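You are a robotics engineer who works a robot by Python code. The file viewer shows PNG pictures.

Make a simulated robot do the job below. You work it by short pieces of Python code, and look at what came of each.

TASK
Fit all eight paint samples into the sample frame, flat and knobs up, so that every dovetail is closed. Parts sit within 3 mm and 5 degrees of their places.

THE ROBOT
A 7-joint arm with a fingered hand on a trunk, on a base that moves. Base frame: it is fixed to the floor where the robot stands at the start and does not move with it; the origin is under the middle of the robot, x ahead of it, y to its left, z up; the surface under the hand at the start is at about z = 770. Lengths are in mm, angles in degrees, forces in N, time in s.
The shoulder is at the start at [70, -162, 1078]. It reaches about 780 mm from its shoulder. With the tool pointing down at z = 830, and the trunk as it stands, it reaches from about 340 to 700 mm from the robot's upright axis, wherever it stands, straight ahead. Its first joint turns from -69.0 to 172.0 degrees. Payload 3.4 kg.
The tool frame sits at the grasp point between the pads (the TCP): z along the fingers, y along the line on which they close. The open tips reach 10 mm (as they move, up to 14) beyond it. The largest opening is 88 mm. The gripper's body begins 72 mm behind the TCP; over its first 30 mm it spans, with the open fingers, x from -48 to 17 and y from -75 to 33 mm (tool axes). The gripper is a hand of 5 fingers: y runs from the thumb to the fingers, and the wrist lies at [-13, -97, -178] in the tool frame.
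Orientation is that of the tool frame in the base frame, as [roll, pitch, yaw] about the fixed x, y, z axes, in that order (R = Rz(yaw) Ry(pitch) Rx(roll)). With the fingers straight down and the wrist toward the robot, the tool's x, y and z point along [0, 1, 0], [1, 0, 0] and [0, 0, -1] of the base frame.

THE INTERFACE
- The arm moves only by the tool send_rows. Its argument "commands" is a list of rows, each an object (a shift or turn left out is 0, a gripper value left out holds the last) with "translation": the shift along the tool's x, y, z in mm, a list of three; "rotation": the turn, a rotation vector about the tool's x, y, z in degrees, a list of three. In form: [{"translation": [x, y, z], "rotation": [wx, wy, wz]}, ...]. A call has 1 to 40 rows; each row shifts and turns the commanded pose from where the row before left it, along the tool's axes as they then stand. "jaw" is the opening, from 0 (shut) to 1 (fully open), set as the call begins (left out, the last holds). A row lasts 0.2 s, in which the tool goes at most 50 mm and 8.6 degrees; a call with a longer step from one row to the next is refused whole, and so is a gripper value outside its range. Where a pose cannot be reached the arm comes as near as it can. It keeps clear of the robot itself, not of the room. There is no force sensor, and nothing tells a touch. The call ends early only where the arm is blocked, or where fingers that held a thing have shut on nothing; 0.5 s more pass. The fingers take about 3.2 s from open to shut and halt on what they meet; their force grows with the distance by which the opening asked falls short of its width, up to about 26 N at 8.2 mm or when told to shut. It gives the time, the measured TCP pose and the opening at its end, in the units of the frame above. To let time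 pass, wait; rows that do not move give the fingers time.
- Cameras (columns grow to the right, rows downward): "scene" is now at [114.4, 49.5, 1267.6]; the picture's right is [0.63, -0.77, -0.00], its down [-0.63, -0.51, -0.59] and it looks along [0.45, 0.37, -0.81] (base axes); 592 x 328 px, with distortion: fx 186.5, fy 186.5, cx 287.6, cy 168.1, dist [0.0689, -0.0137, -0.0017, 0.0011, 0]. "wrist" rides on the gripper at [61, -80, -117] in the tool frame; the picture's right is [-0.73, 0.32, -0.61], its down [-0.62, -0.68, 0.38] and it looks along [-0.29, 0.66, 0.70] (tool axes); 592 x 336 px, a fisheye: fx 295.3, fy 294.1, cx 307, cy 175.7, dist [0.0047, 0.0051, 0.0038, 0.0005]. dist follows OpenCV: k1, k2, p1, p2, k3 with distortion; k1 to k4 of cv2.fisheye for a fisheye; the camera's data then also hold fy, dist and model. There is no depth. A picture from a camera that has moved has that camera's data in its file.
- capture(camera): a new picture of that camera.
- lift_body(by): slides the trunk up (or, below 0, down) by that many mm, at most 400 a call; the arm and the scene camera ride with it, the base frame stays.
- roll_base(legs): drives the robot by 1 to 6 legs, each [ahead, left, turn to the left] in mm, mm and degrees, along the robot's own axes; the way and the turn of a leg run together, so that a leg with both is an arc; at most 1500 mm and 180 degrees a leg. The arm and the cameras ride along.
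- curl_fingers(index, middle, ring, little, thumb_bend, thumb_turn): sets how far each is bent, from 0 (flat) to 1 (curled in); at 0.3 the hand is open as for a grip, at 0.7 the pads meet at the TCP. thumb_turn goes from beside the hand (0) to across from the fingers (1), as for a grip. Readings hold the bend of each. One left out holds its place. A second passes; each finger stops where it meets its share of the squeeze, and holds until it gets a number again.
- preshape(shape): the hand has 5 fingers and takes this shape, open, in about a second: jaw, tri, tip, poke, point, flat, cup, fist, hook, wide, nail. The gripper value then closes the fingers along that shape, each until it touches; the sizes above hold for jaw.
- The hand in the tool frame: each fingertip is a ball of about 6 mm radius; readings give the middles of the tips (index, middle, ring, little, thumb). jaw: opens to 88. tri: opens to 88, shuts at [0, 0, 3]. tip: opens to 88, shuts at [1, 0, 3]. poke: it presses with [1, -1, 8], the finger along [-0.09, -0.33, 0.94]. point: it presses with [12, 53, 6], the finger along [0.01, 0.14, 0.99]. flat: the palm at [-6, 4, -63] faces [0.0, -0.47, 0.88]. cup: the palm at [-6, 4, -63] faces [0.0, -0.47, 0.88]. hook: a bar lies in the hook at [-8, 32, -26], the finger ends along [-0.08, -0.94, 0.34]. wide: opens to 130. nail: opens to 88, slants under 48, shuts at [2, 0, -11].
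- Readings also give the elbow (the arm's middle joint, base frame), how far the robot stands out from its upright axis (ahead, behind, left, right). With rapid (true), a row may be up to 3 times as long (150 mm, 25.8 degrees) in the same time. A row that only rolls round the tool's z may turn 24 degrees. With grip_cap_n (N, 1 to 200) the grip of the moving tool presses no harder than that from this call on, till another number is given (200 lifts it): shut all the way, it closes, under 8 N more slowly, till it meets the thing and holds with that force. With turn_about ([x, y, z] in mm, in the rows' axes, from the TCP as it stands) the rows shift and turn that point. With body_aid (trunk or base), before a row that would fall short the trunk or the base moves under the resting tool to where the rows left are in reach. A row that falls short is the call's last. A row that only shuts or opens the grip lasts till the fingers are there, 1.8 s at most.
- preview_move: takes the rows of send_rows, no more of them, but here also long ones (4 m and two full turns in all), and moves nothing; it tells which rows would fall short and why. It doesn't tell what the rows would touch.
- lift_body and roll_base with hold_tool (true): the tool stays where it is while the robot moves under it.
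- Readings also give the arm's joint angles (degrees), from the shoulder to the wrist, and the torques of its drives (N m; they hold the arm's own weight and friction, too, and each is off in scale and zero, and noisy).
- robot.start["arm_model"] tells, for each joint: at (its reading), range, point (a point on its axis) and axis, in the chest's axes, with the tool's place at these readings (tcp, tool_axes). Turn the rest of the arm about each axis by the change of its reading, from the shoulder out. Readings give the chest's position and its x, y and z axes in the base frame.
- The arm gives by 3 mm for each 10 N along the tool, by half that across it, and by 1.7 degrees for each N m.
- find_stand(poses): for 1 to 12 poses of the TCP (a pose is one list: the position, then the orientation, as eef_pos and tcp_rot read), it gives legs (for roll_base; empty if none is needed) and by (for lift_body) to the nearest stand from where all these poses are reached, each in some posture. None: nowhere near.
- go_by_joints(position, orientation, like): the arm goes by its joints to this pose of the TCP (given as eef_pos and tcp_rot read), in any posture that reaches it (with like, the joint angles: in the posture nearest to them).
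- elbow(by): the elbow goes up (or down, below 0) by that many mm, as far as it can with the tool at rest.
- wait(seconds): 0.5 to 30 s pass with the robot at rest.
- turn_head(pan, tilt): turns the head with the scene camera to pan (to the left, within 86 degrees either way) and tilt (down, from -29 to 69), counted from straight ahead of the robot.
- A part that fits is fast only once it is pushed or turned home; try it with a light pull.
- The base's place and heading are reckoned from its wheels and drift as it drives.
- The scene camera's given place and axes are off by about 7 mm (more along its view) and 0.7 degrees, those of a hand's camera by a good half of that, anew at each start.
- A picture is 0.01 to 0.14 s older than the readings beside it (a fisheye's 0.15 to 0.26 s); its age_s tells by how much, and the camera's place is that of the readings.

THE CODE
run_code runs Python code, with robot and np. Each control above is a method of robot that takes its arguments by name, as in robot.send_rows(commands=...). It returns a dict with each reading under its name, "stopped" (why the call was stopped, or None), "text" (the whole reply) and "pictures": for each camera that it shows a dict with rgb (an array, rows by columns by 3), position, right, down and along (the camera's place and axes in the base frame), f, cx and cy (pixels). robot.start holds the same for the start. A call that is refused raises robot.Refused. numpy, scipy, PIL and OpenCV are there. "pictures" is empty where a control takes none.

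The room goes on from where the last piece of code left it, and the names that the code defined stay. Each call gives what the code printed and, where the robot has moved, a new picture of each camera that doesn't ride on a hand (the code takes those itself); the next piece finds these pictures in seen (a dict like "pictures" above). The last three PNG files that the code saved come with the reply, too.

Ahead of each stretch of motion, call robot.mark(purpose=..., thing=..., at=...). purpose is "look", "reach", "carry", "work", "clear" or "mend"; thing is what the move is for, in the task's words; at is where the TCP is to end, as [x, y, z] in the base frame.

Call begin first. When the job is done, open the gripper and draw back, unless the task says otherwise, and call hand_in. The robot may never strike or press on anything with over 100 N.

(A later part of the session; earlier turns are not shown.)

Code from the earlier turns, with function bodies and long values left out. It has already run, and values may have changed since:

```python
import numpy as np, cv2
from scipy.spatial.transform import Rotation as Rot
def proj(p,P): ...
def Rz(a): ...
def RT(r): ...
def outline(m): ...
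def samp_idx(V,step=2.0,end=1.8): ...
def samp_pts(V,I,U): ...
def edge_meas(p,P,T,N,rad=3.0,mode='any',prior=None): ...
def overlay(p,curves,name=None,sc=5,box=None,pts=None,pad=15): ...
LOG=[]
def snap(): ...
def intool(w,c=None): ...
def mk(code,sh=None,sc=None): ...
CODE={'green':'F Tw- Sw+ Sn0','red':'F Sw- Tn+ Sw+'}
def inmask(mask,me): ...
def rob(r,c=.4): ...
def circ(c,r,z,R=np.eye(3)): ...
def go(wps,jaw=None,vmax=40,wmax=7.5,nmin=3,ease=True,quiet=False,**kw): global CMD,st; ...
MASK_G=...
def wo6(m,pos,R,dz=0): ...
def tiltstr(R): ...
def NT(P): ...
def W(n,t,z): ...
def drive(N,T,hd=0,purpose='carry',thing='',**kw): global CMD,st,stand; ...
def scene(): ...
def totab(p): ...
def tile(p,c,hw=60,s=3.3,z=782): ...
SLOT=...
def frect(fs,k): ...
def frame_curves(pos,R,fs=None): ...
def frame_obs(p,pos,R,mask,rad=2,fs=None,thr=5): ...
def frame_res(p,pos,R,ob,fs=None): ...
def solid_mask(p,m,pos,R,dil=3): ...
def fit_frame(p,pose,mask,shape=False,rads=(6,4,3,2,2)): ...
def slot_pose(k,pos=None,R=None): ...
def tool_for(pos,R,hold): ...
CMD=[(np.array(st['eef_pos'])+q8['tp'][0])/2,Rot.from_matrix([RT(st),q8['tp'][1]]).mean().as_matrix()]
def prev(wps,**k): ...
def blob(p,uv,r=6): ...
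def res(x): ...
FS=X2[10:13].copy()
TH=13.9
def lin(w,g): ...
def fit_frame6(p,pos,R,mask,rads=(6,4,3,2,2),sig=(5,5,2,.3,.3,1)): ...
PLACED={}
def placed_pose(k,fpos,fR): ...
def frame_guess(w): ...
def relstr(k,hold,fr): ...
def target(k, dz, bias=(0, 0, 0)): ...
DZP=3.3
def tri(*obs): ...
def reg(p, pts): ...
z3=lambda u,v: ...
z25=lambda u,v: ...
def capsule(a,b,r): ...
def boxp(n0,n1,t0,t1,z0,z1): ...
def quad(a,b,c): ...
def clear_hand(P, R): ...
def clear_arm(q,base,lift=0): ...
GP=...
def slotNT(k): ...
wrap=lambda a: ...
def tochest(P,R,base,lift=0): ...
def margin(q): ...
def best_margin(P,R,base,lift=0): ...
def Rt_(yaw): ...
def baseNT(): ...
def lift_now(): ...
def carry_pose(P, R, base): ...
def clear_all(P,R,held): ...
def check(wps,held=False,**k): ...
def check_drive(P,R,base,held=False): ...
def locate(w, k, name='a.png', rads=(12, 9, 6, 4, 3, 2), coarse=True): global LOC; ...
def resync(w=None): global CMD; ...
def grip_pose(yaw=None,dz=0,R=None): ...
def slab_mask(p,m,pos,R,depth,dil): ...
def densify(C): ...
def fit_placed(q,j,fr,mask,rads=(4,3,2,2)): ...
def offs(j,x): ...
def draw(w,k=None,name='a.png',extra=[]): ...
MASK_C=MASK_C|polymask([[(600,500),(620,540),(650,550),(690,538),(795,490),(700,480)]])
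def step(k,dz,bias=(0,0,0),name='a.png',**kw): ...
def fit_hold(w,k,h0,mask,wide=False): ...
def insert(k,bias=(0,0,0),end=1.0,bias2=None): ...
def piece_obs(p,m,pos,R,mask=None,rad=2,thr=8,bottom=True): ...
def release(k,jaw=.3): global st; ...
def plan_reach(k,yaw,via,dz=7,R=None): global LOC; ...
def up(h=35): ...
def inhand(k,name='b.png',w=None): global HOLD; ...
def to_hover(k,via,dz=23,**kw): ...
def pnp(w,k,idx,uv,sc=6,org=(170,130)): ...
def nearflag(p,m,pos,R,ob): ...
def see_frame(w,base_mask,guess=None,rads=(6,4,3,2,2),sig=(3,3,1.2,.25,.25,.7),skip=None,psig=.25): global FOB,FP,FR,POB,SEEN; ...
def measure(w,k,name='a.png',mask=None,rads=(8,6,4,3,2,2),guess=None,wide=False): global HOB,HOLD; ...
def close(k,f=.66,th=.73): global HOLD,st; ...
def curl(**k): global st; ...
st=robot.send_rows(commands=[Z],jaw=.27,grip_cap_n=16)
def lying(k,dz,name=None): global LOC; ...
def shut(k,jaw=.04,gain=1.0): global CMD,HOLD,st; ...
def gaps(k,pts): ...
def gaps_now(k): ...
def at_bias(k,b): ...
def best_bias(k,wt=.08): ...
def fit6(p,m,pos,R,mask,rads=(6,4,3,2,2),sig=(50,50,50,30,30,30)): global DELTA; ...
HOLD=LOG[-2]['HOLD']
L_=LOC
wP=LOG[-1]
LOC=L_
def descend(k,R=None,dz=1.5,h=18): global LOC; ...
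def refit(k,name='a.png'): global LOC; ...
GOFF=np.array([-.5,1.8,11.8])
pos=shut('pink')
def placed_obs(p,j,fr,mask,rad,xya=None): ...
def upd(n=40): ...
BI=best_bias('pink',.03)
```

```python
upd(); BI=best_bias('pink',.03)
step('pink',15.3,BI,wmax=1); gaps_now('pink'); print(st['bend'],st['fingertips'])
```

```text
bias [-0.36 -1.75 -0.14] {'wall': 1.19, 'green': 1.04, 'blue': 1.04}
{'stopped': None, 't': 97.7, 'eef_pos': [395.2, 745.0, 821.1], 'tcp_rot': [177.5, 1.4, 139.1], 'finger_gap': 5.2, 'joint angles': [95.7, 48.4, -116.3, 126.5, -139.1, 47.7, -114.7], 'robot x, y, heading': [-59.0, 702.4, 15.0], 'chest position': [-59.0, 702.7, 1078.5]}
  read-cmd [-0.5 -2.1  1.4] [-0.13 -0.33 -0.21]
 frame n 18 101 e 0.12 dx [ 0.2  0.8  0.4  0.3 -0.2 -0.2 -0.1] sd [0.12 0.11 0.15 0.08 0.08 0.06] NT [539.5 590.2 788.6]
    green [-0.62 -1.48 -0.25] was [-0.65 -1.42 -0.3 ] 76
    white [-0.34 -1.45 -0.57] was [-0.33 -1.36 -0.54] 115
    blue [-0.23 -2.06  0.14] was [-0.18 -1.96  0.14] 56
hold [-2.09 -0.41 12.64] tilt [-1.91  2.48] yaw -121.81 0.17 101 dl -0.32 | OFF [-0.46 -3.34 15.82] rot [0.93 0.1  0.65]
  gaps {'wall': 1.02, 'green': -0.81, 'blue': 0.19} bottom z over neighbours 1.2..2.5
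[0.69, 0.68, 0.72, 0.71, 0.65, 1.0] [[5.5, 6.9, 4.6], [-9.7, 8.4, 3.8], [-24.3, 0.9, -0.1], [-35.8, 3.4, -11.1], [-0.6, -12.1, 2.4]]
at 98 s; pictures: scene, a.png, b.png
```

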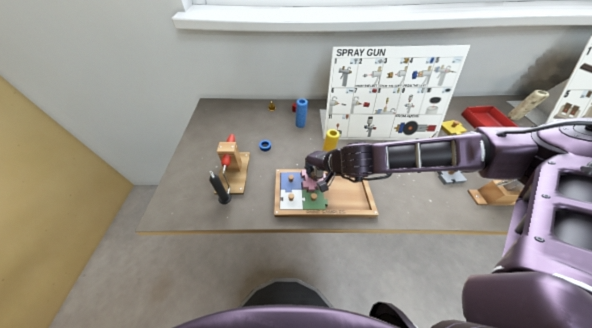

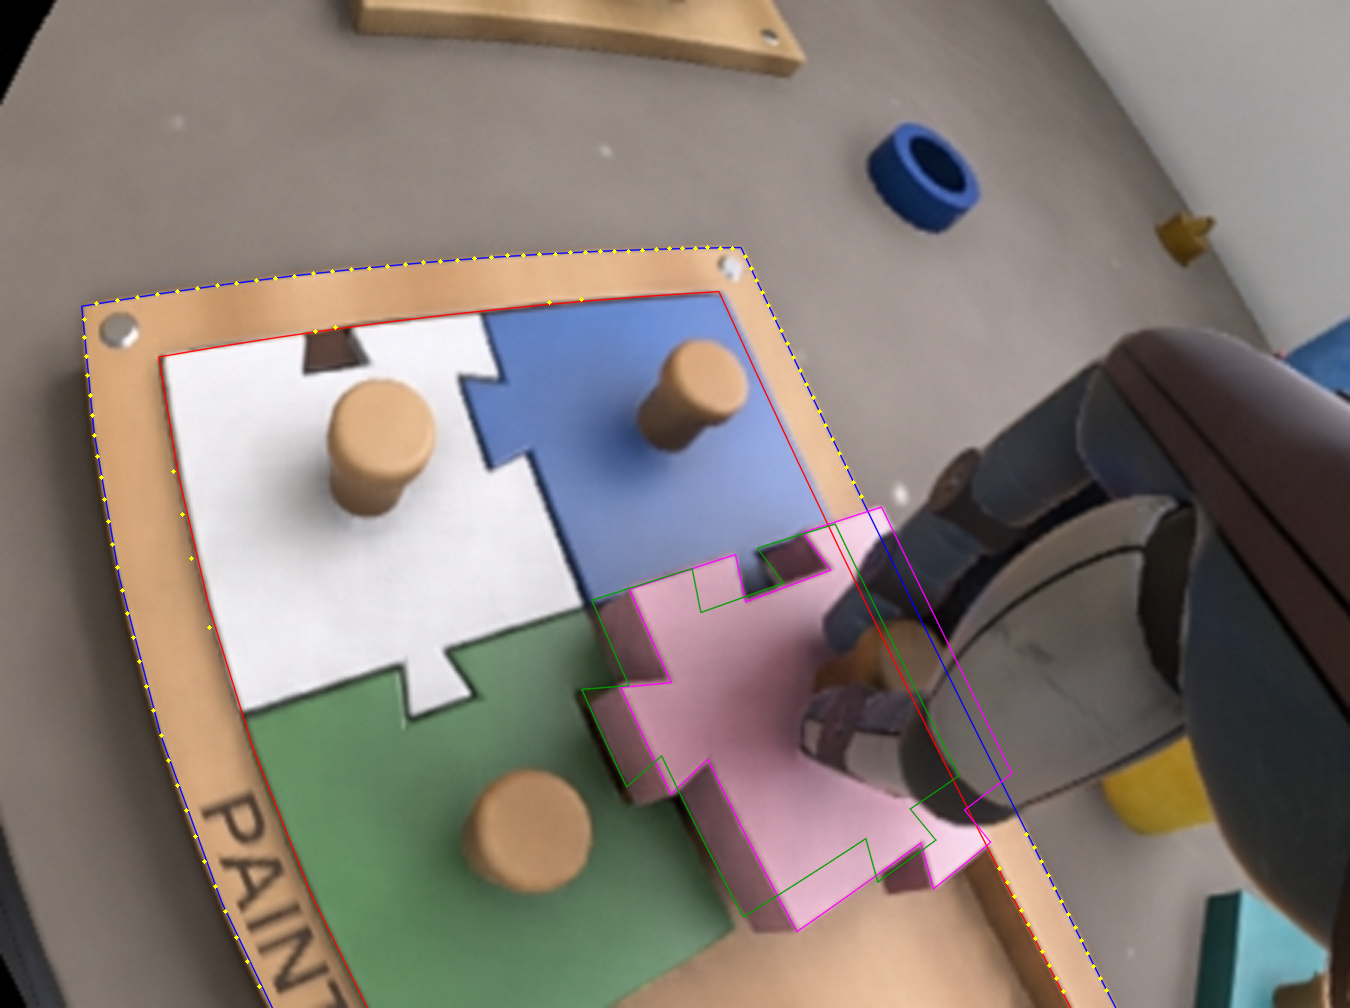

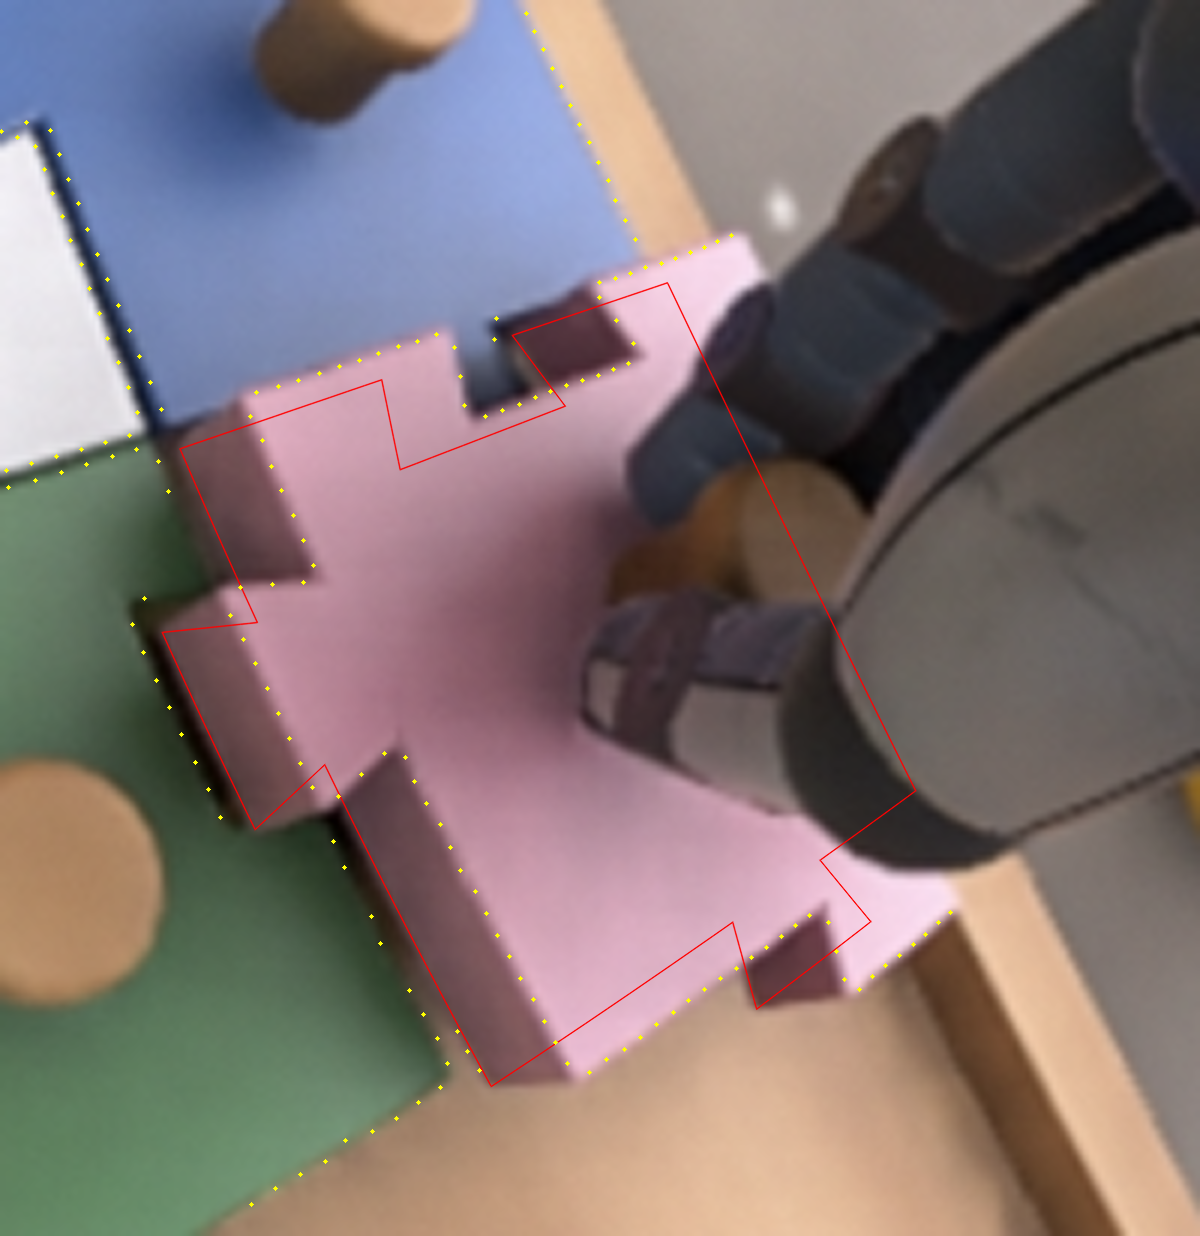

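```python
def damped(k,BI,g=.6,ga=.7):
    d,a=relstr(k,HOLD,FR); return (d[0]+g*(BI[0]-d[0]),d[1]+g*(BI[1]-d[1]),a[2]+ga*(BI[2]-a[2]))
def target(k,dz,bias=(0,0,0),gt=.7):
    d,a=relstr(k,HOLD,FR); sp,sR=slot_pose(k,*FR); sp=sp+FR[1]@np.array([bias[0],bias[1],dz])
    keep=np.clip(a[:2]*(1-gt),-.4,.4)
    P,R=tool_for(sp,FR[1]@Rot.from_rotvec(np.r_[keep,0],degrees=True).as_matrix()@Rz(SLOT[k][2]+bias[2]),HOLD)
    return CMD[0]+CMD[1]@P,CMD[1]@R
def step2(k,dz,bias,bias2=None,name='a.png',rate=3.):
    P0,R0_=CMD[0].copy(),CMD[1].copy(); d,_=relstr(k,HOLD,FR); z1=max(d[2]-.3,dz) if d[2]<16.5 else 16
    go([target(k,z1,bias)+(1,),target(k,dz,bias2 or bias)+(1,)],vmax=rate,nmin=2,ease=False,quiet=True)
    g=(CMD[1].T@(P0+R0_@FR[0]-CMD[0]),CMD[1].T@R0_@FR[1])
    w=snap(); g2=frame_guess(w); g=((g[0]*2+g2[0])/3,Rot.from_matrix([g[1],g2[1]]).mean().as_matrix())
    r=measure(w,k,name,rads=(5,4,3,2,2),guess=g); gaps_now(k); print('  ',st['t'],st['bend'],st['joint torques'],np.round(np.array(st['eef_pos'])-CMD[0],1)); return r
DPRI=(-.28,.1); BOTTOM=False
step2('pink',12.6,damped('pink',BI));
```

```text
frame n 16 100 e 0.13 dx [ 0.8 -0.5 -0.4  0.  -0.   0.5 -0.1] sd [0.12 0.11 0.14 0.08 0.08 0.06] NT [537.6 591.9 789.4]
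    green [-0.53 -1.43 -0.12] was [-0.65 -1.42 -0.3 ] 81
    white [-0.38 -1.45 -0.6 ] was [-0.33 -1.36 -0.54] 117
    blue [-0.26 -2.02  0.12] was [-0.18 -1.96  0.14] 58
hold [-1.95 -0.46 12.41] tilt [-2.84  3.87] yaw -123.44 0.16 98 dl -0.28 | OFF [-0.33 -1.69 12.6 ] rot [ 0.19  1.82 -1.  ]
  gaps {'wall': 1.13, 'green': 0.58, 'blue': 0.45} bottom z over neighbours -2.4..0.1
   98.6 [0.68, 0.68, 0.72, 0.71, 0.65, 1.0] [10.73, -0.51, 4.81, 0.04, -0.36, -0.19, -0.06] [-1.2 -1.2  0.6]
at 99 s; pictures: scene, a.png, b.png
```

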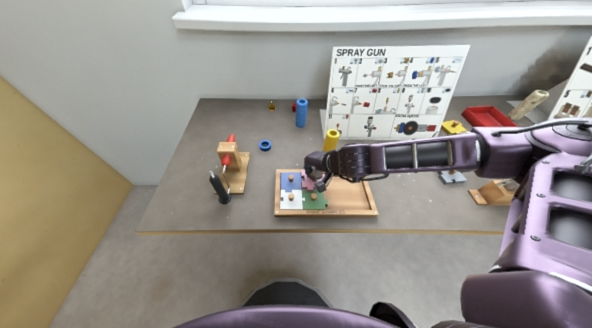

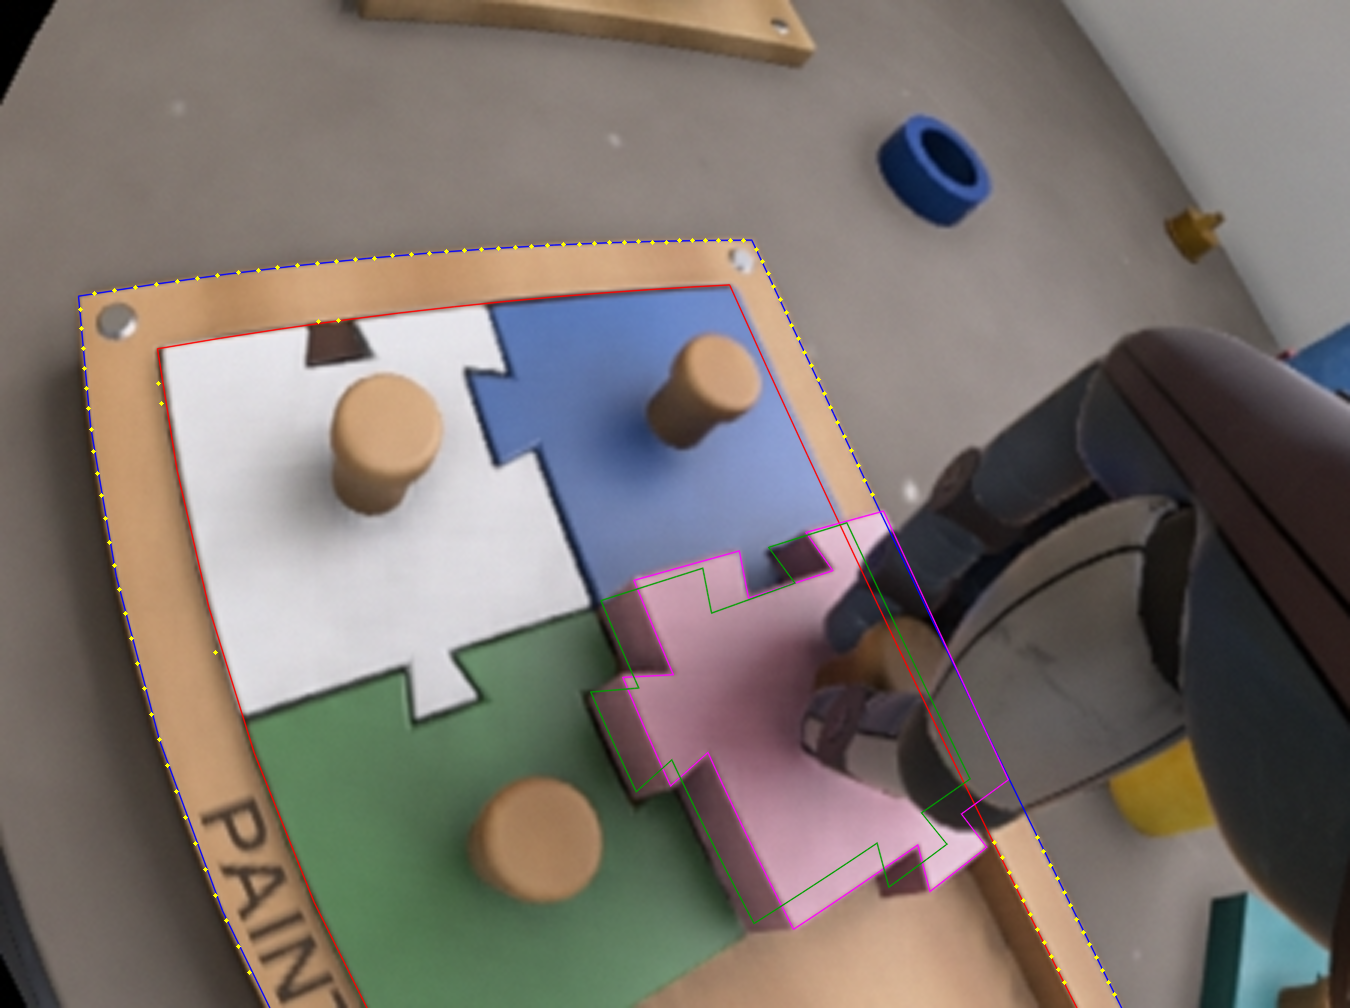

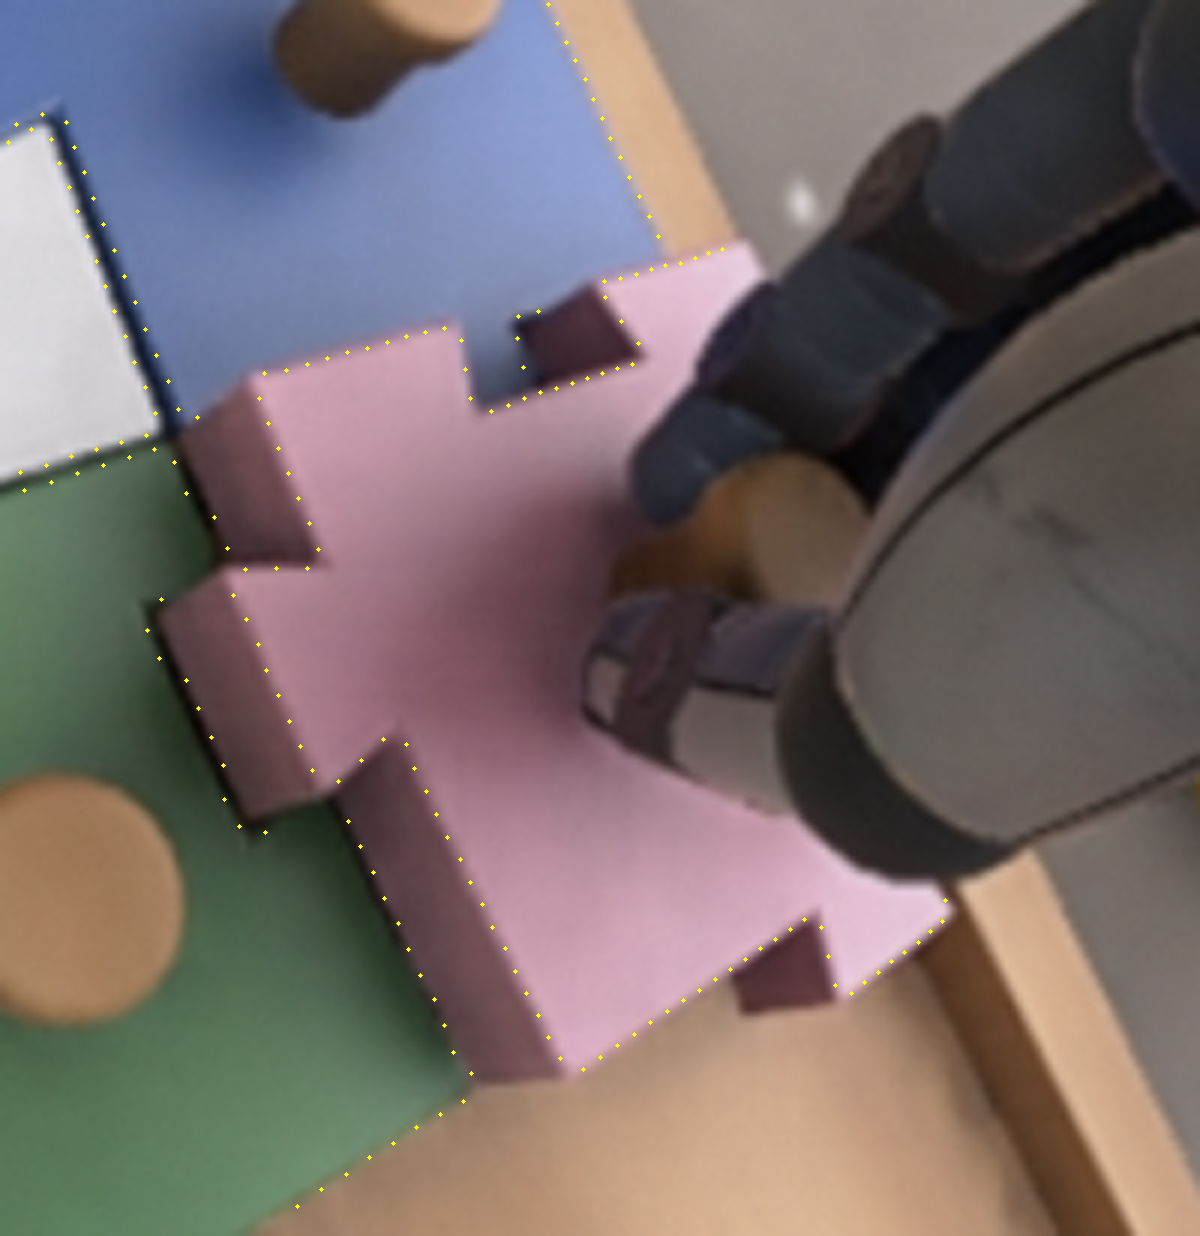

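```python
d,a=step2('pink',9.8,(0,-1.75,-.1))
if np.abs(a[:2]).max()<2.2 and d[2]<11:
    d,a=step2('pink',1.2,(0,-1.2,0),(0,.8,0),rate=4)
```

```text
frame n 26 101 e 0.13 dx [ 0.1  0.5  0.7  0.  -0.1  0.1 -0.4] sd [0.12 0.1  0.14 0.08 0.07 0.06] NT [538.6 592.3 788.6]
    green [-0.71 -1.47 -0.26] was [-0.65 -1.42 -0.3 ] 72
    white [-0.25 -1.49 -0.58] was [-0.33 -1.36 -0.54] 117
    blue [-0.23 -2.    0.15] was [-0.18 -1.96  0.14] 58
hold [-1.63 -0.4  12.82] tilt [-3.94  0.41] yaw -122.54 0.14 98 dl -0.28 | OFF [-0.3  -1.7  10.43] rot [ 3.01 -1.7   1.02]
  gaps {'wall': 0.22, 'green': 0.89, 'blue': -0.01} bottom z over neighbours -6.1..-0.8
   99.4 [0.68, 0.69, 0.72, 0.71, 0.65, 1.0] [10.05, -0.69, 4.84, 0.08, -0.51, 0.03, -0.07] [-0.2 -0.5  0.6]
at 99 s; pictures: scene, a.png, b.png
```

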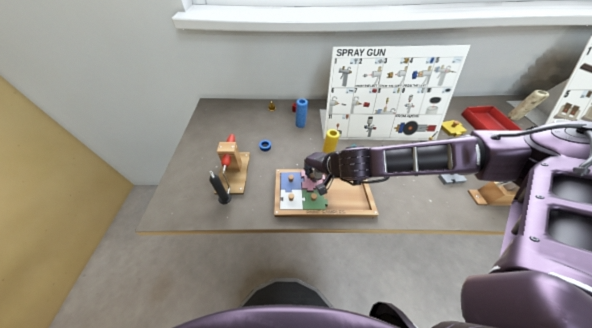

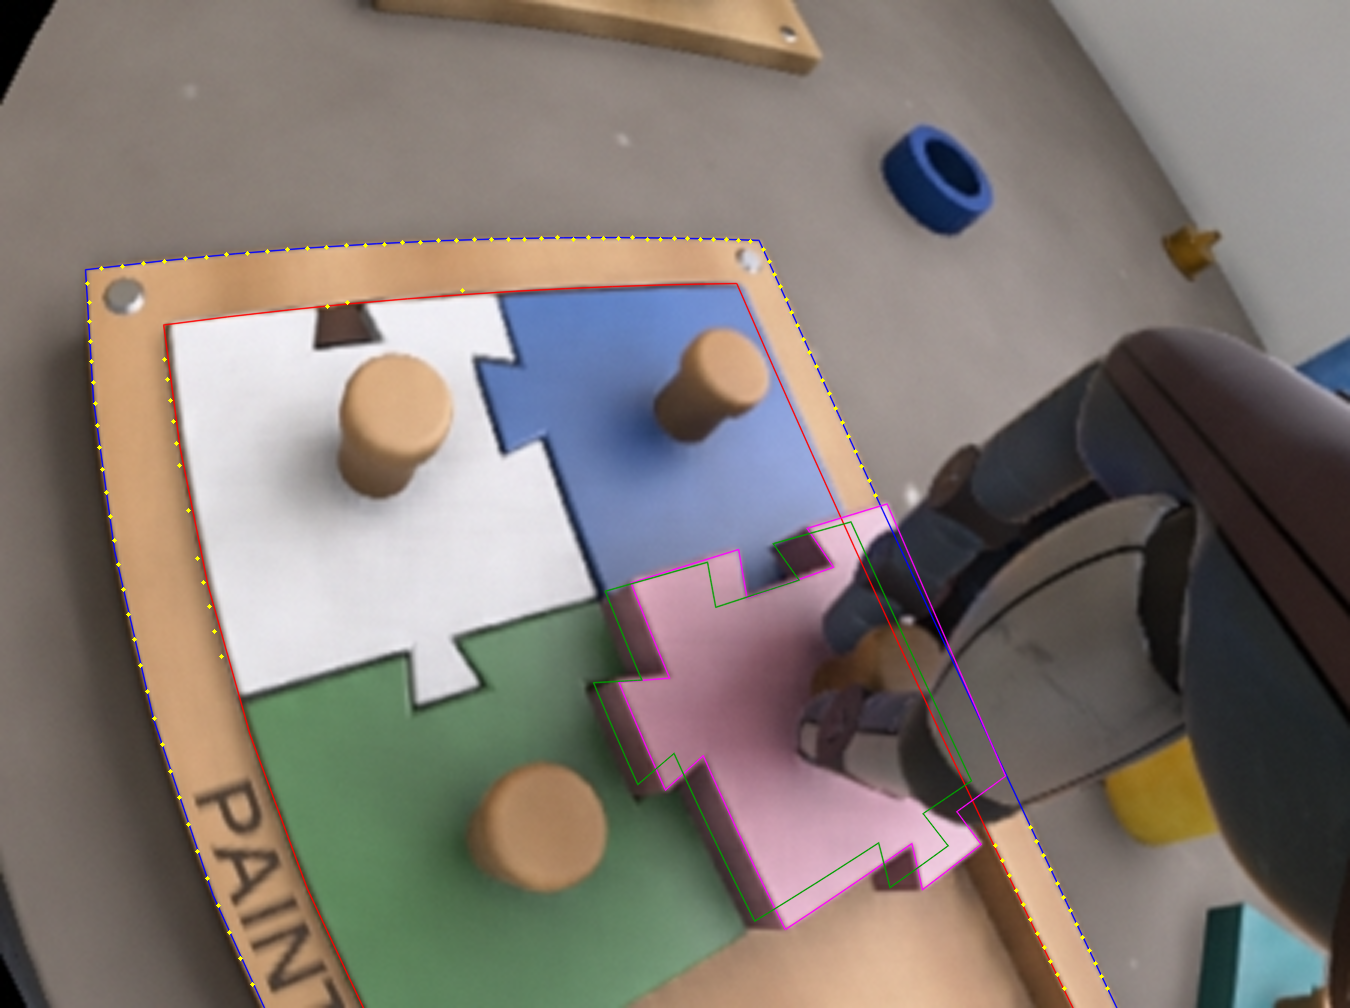

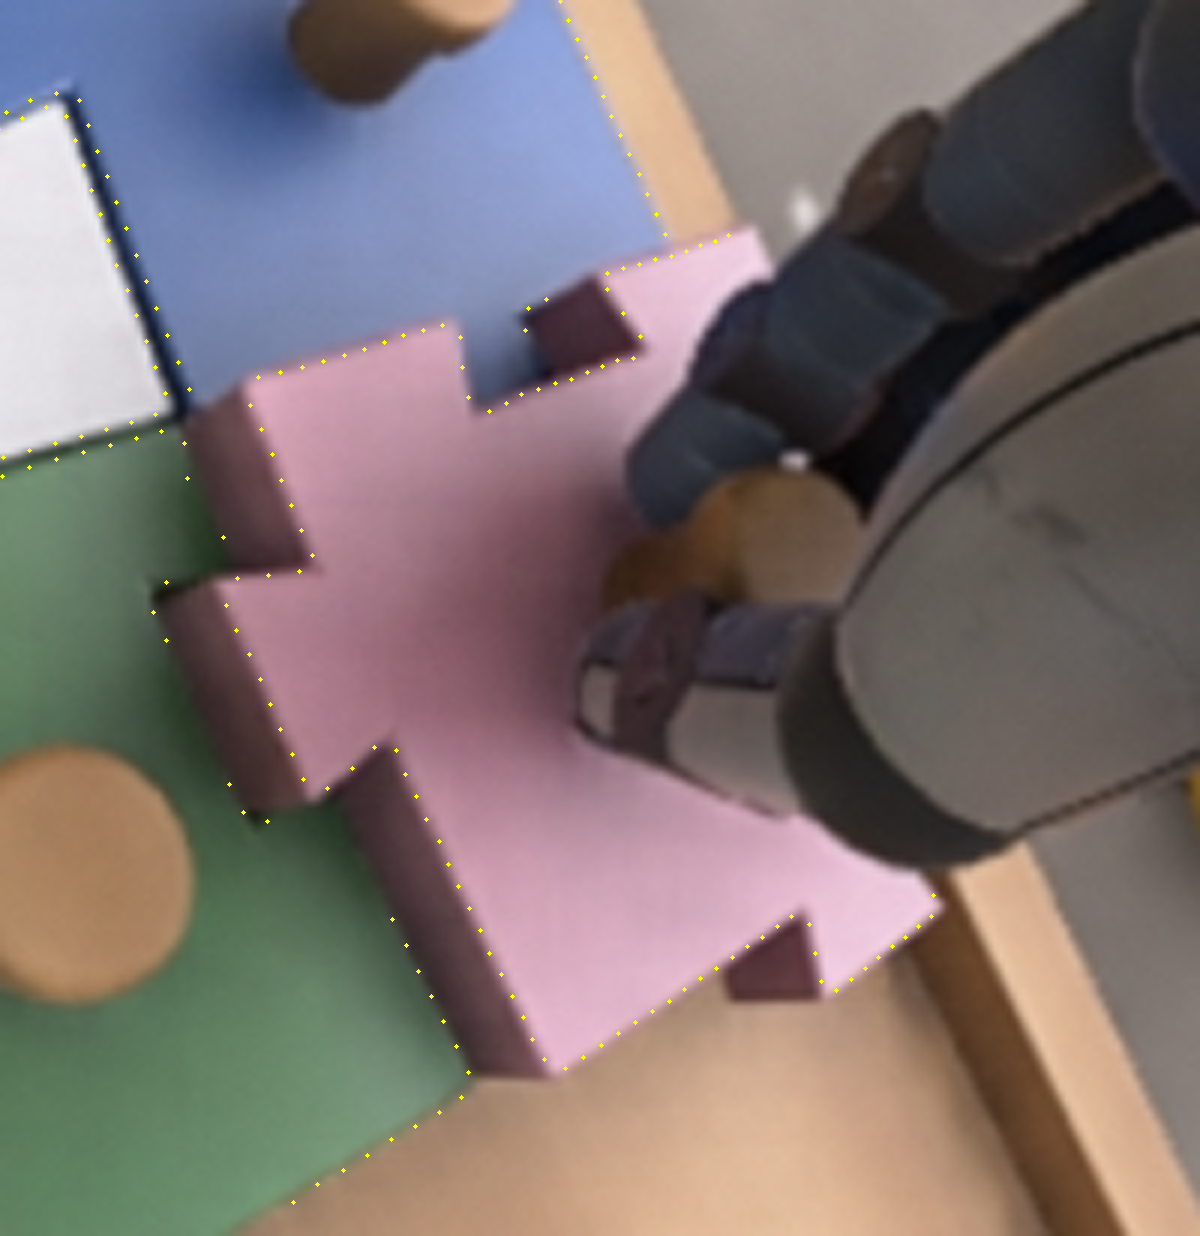

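```python
def nudge(k,dx,dy,dz,da=0,tilt=(0,0),name='a.png',then=None,rate=3):
    P0,R0_=CMD[0].copy(),CMD[1].copy(); Rf=CMD[1]@FR[1]; c=CMD[0]+CMD[1]@HOLD[0]
    Rn=Rot.from_rotvec(Rf@np.r_[tilt,da],degrees=True).as_matrix()@CMD[1]; P=c+Rf@[dx,dy,dz]-Rn@HOLD[0]
    go([(P,Rn,1)]+([(P+Rf@np.array(then),Rn,1)] if then else []),vmax=rate,nmin=2,ease=False,quiet=True)
    g=(CMD[1].T@(P0+R0_@FR[0]-CMD[0]),CMD[1].T@R0_@FR[1])
    w=snap(); g2=frame_guess(w); g=((g[0]*2+g2[0])/3,Rot.from_matrix([g[1],g2[1]]).mean().as_matrix())
    r=measure(w,k,name,rads=(5,4,3,2,2),guess=g,wide=True); gaps_now(k); print('  ',st['t'],st['bend'],st['joint torques'],np.round(np.array(st['eef_pos'])-CMD[0],1)); return r
nudge('pink',-.3,-.7,.3,-1.2,tilt=(-.5,.7),then=(0,0,-1.2));
```

```text
frame n 17 100 e 0.11 dx [-0.3 -1.1 -0.5  0.1  0.1 -0.3 -0.1] sd [0.12 0.11 0.14 0.08 0.07 0.06] NT [537.4 590.3 788.3]
    green [-0.63 -1.72 -0.56] was [-0.65 -1.42 -0.3 ] 77
    white [-0.32 -1.41 -0.46] was [-0.33 -1.36 -0.54] 118
    blue [-0.21 -1.99  0.15] was [-0.18 -1.96  0.14] 60
hold [-1.95 -0.25 12.57] tilt [-2.58  1.7 ] yaw -122.21 0.13 97 dl -0.29 | OFF [ 0.44 -2.66  9.  ] rot [ 0.5  -0.77 -0.38]
  gaps {'wall': 0.07, 'green': 0.16, 'blue': 0.15} bottom z over neighbours -5.6..-4.2
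   100.3 [0.68, 0.68, 0.72, 0.71, 0.66, 1.0] [9.87, -0.12, 4.84, 0.06, -0.43, -0.12, -0.11] [-1.1 -0.6  1. ]
at 100 s; pictures: scene, a.png, b.png
```

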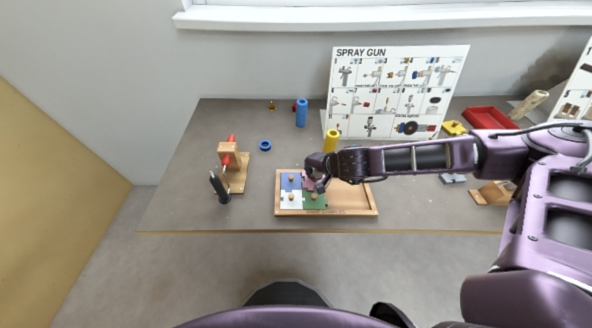

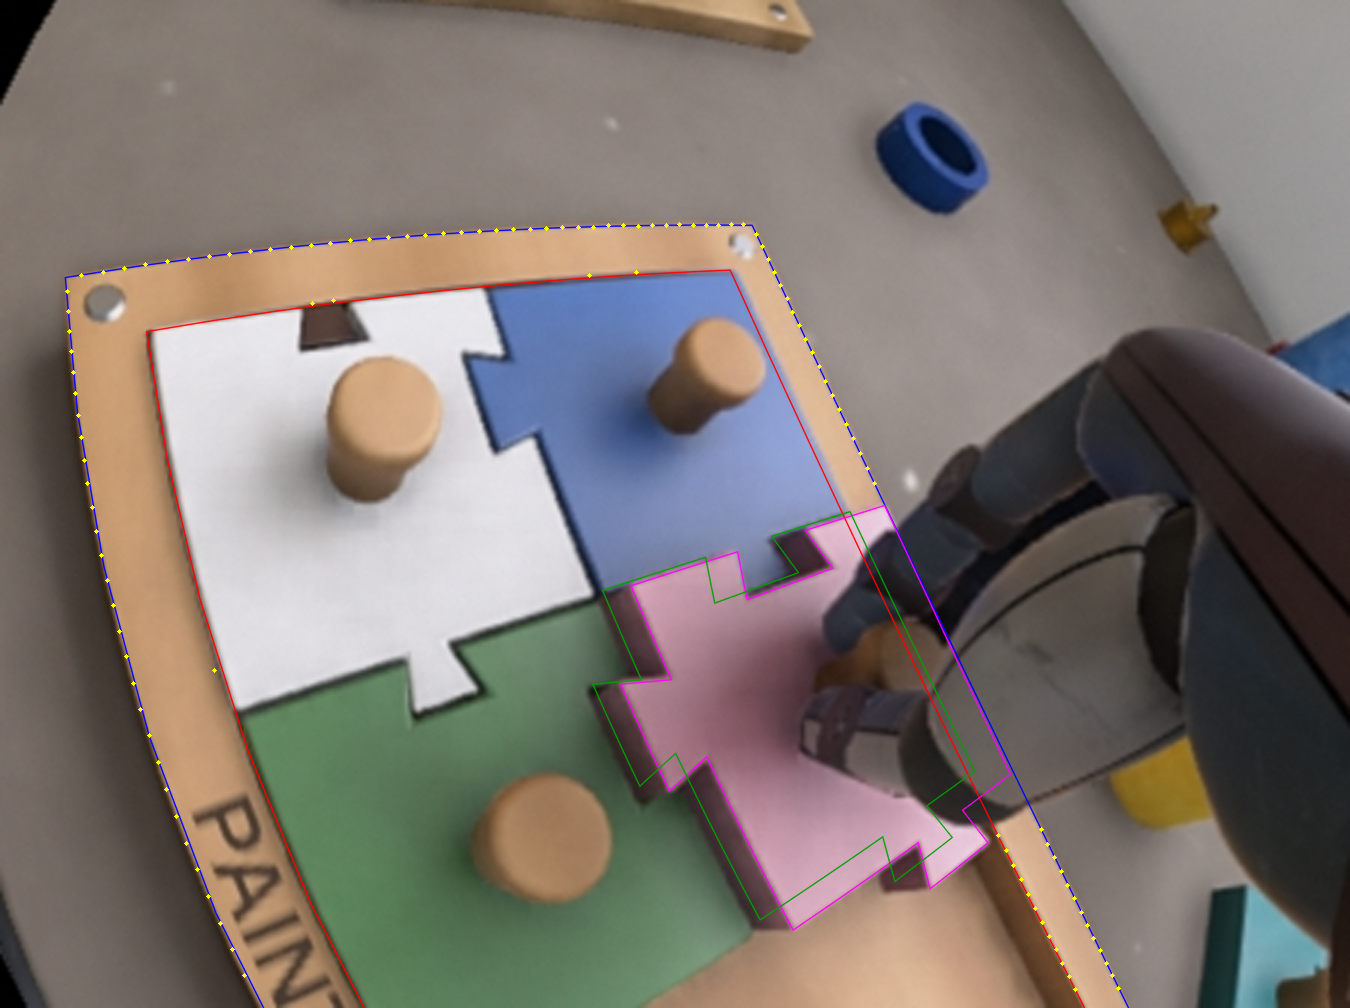

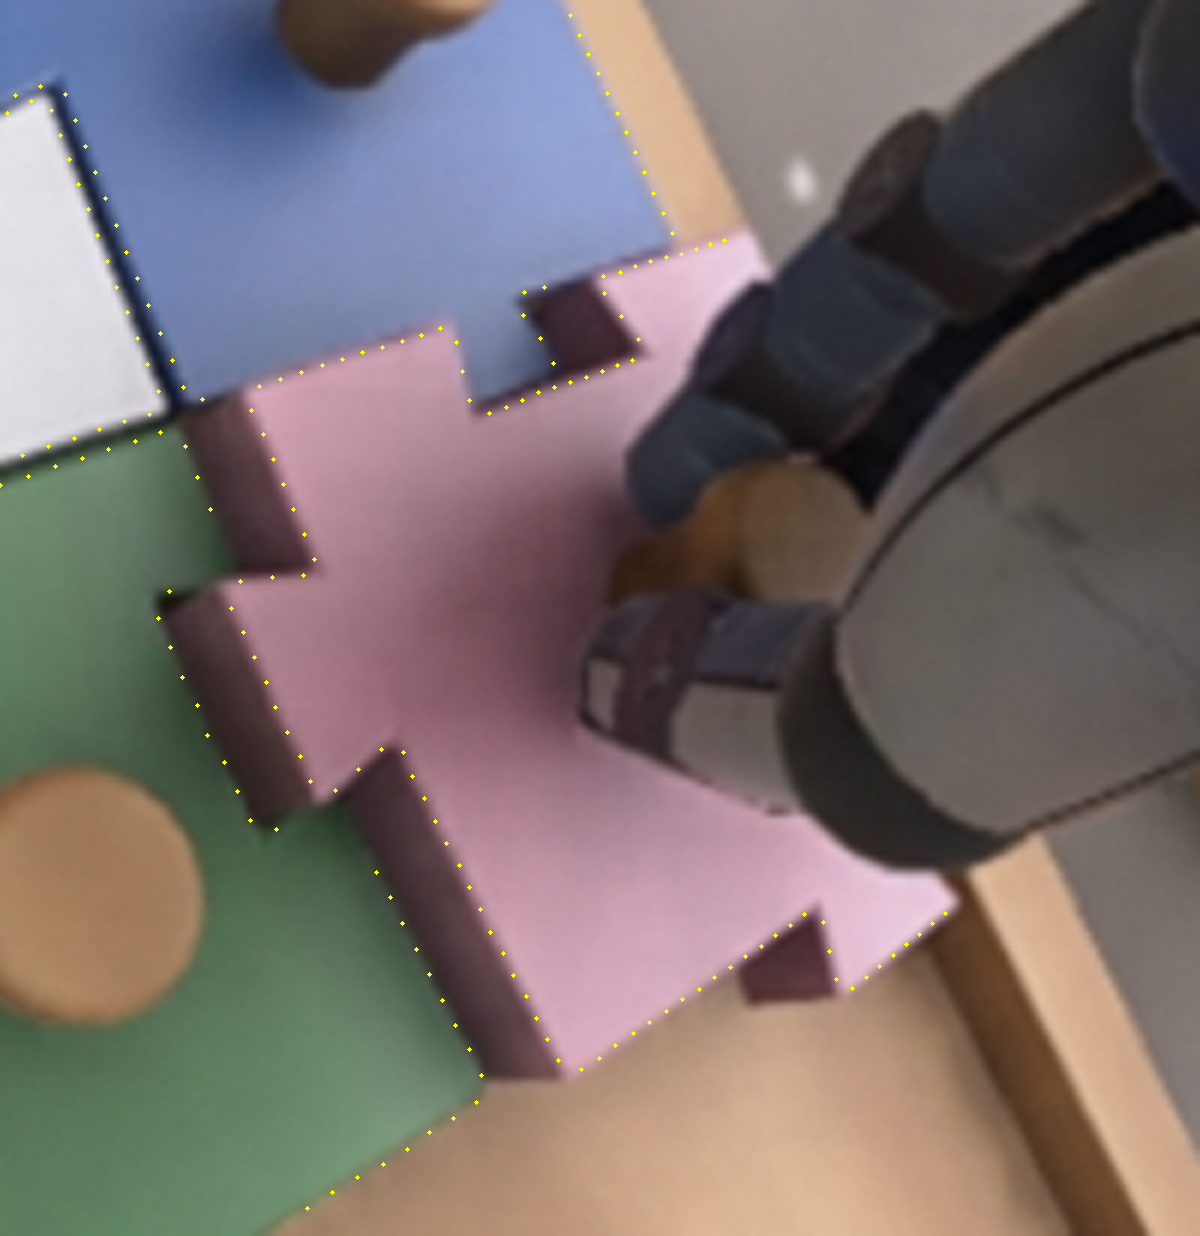

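```python
_sf=see_frame; PSIG=.25
def see_frame(w,base_mask,guess=None,rads=(6,4,3,2,2),sig=(3,3,1.2,.25,.25,.7),skip=None,psig=None): return _sf(w,base_mask,guess,rads,sig,skip,psig or PSIG)
def shift_placed(**k):
    for j,dy in k.items(): x,y,a=PLACED[j]; PLACED[j]=(x,y+dy,a)
PSIG=1.0; shift_placed(blue=1.3,green=1.0,white=.4)
nudge('pink',-.3,.8,-5,.2,tilt=(0,.3),then=(0,2.8,-1.8),rate=2.5); upd()
```

```text
frame n 23 99 e 0.14 dx [ 0.5  0.6 -0.6  0.1  0.1  0.2 -0.3] sd [0.14 0.1  0.14 0.08 0.08 0.06] NT [537.3 591.7 788.5]
    green [-0.03 -1.09  0.43] was [-0.65 -0.42 -0.3 ] 55
    white [-0.23 -1.19 -0.16] was [-0.33 -0.96 -0.54] 116
    blue [-0.5  -0.41  0.12] was [-0.18 -0.66  0.14] 58
hold [-2.24 -0.28 12.92] tilt [-1.54  1.64] yaw -121.84 0.1 97 dl -0.30 | OFF [-0.3   0.46  1.02] rot [-0.3  -1.29  0.56]
  gaps {'wall': 0.58, 'green': 0.45, 'blue': 0.12} bottom z over neighbours -13.9..-12.0
   102.5 [0.68, 0.68, 0.72, 0.71, 0.65, 1.0] [10.69, -0.19, 4.84, -0.35, -0.42, -0.16, -0.08] [-0.4 -1.4  0.1]
at 102 s; pictures: scene, a.png, b.png
```

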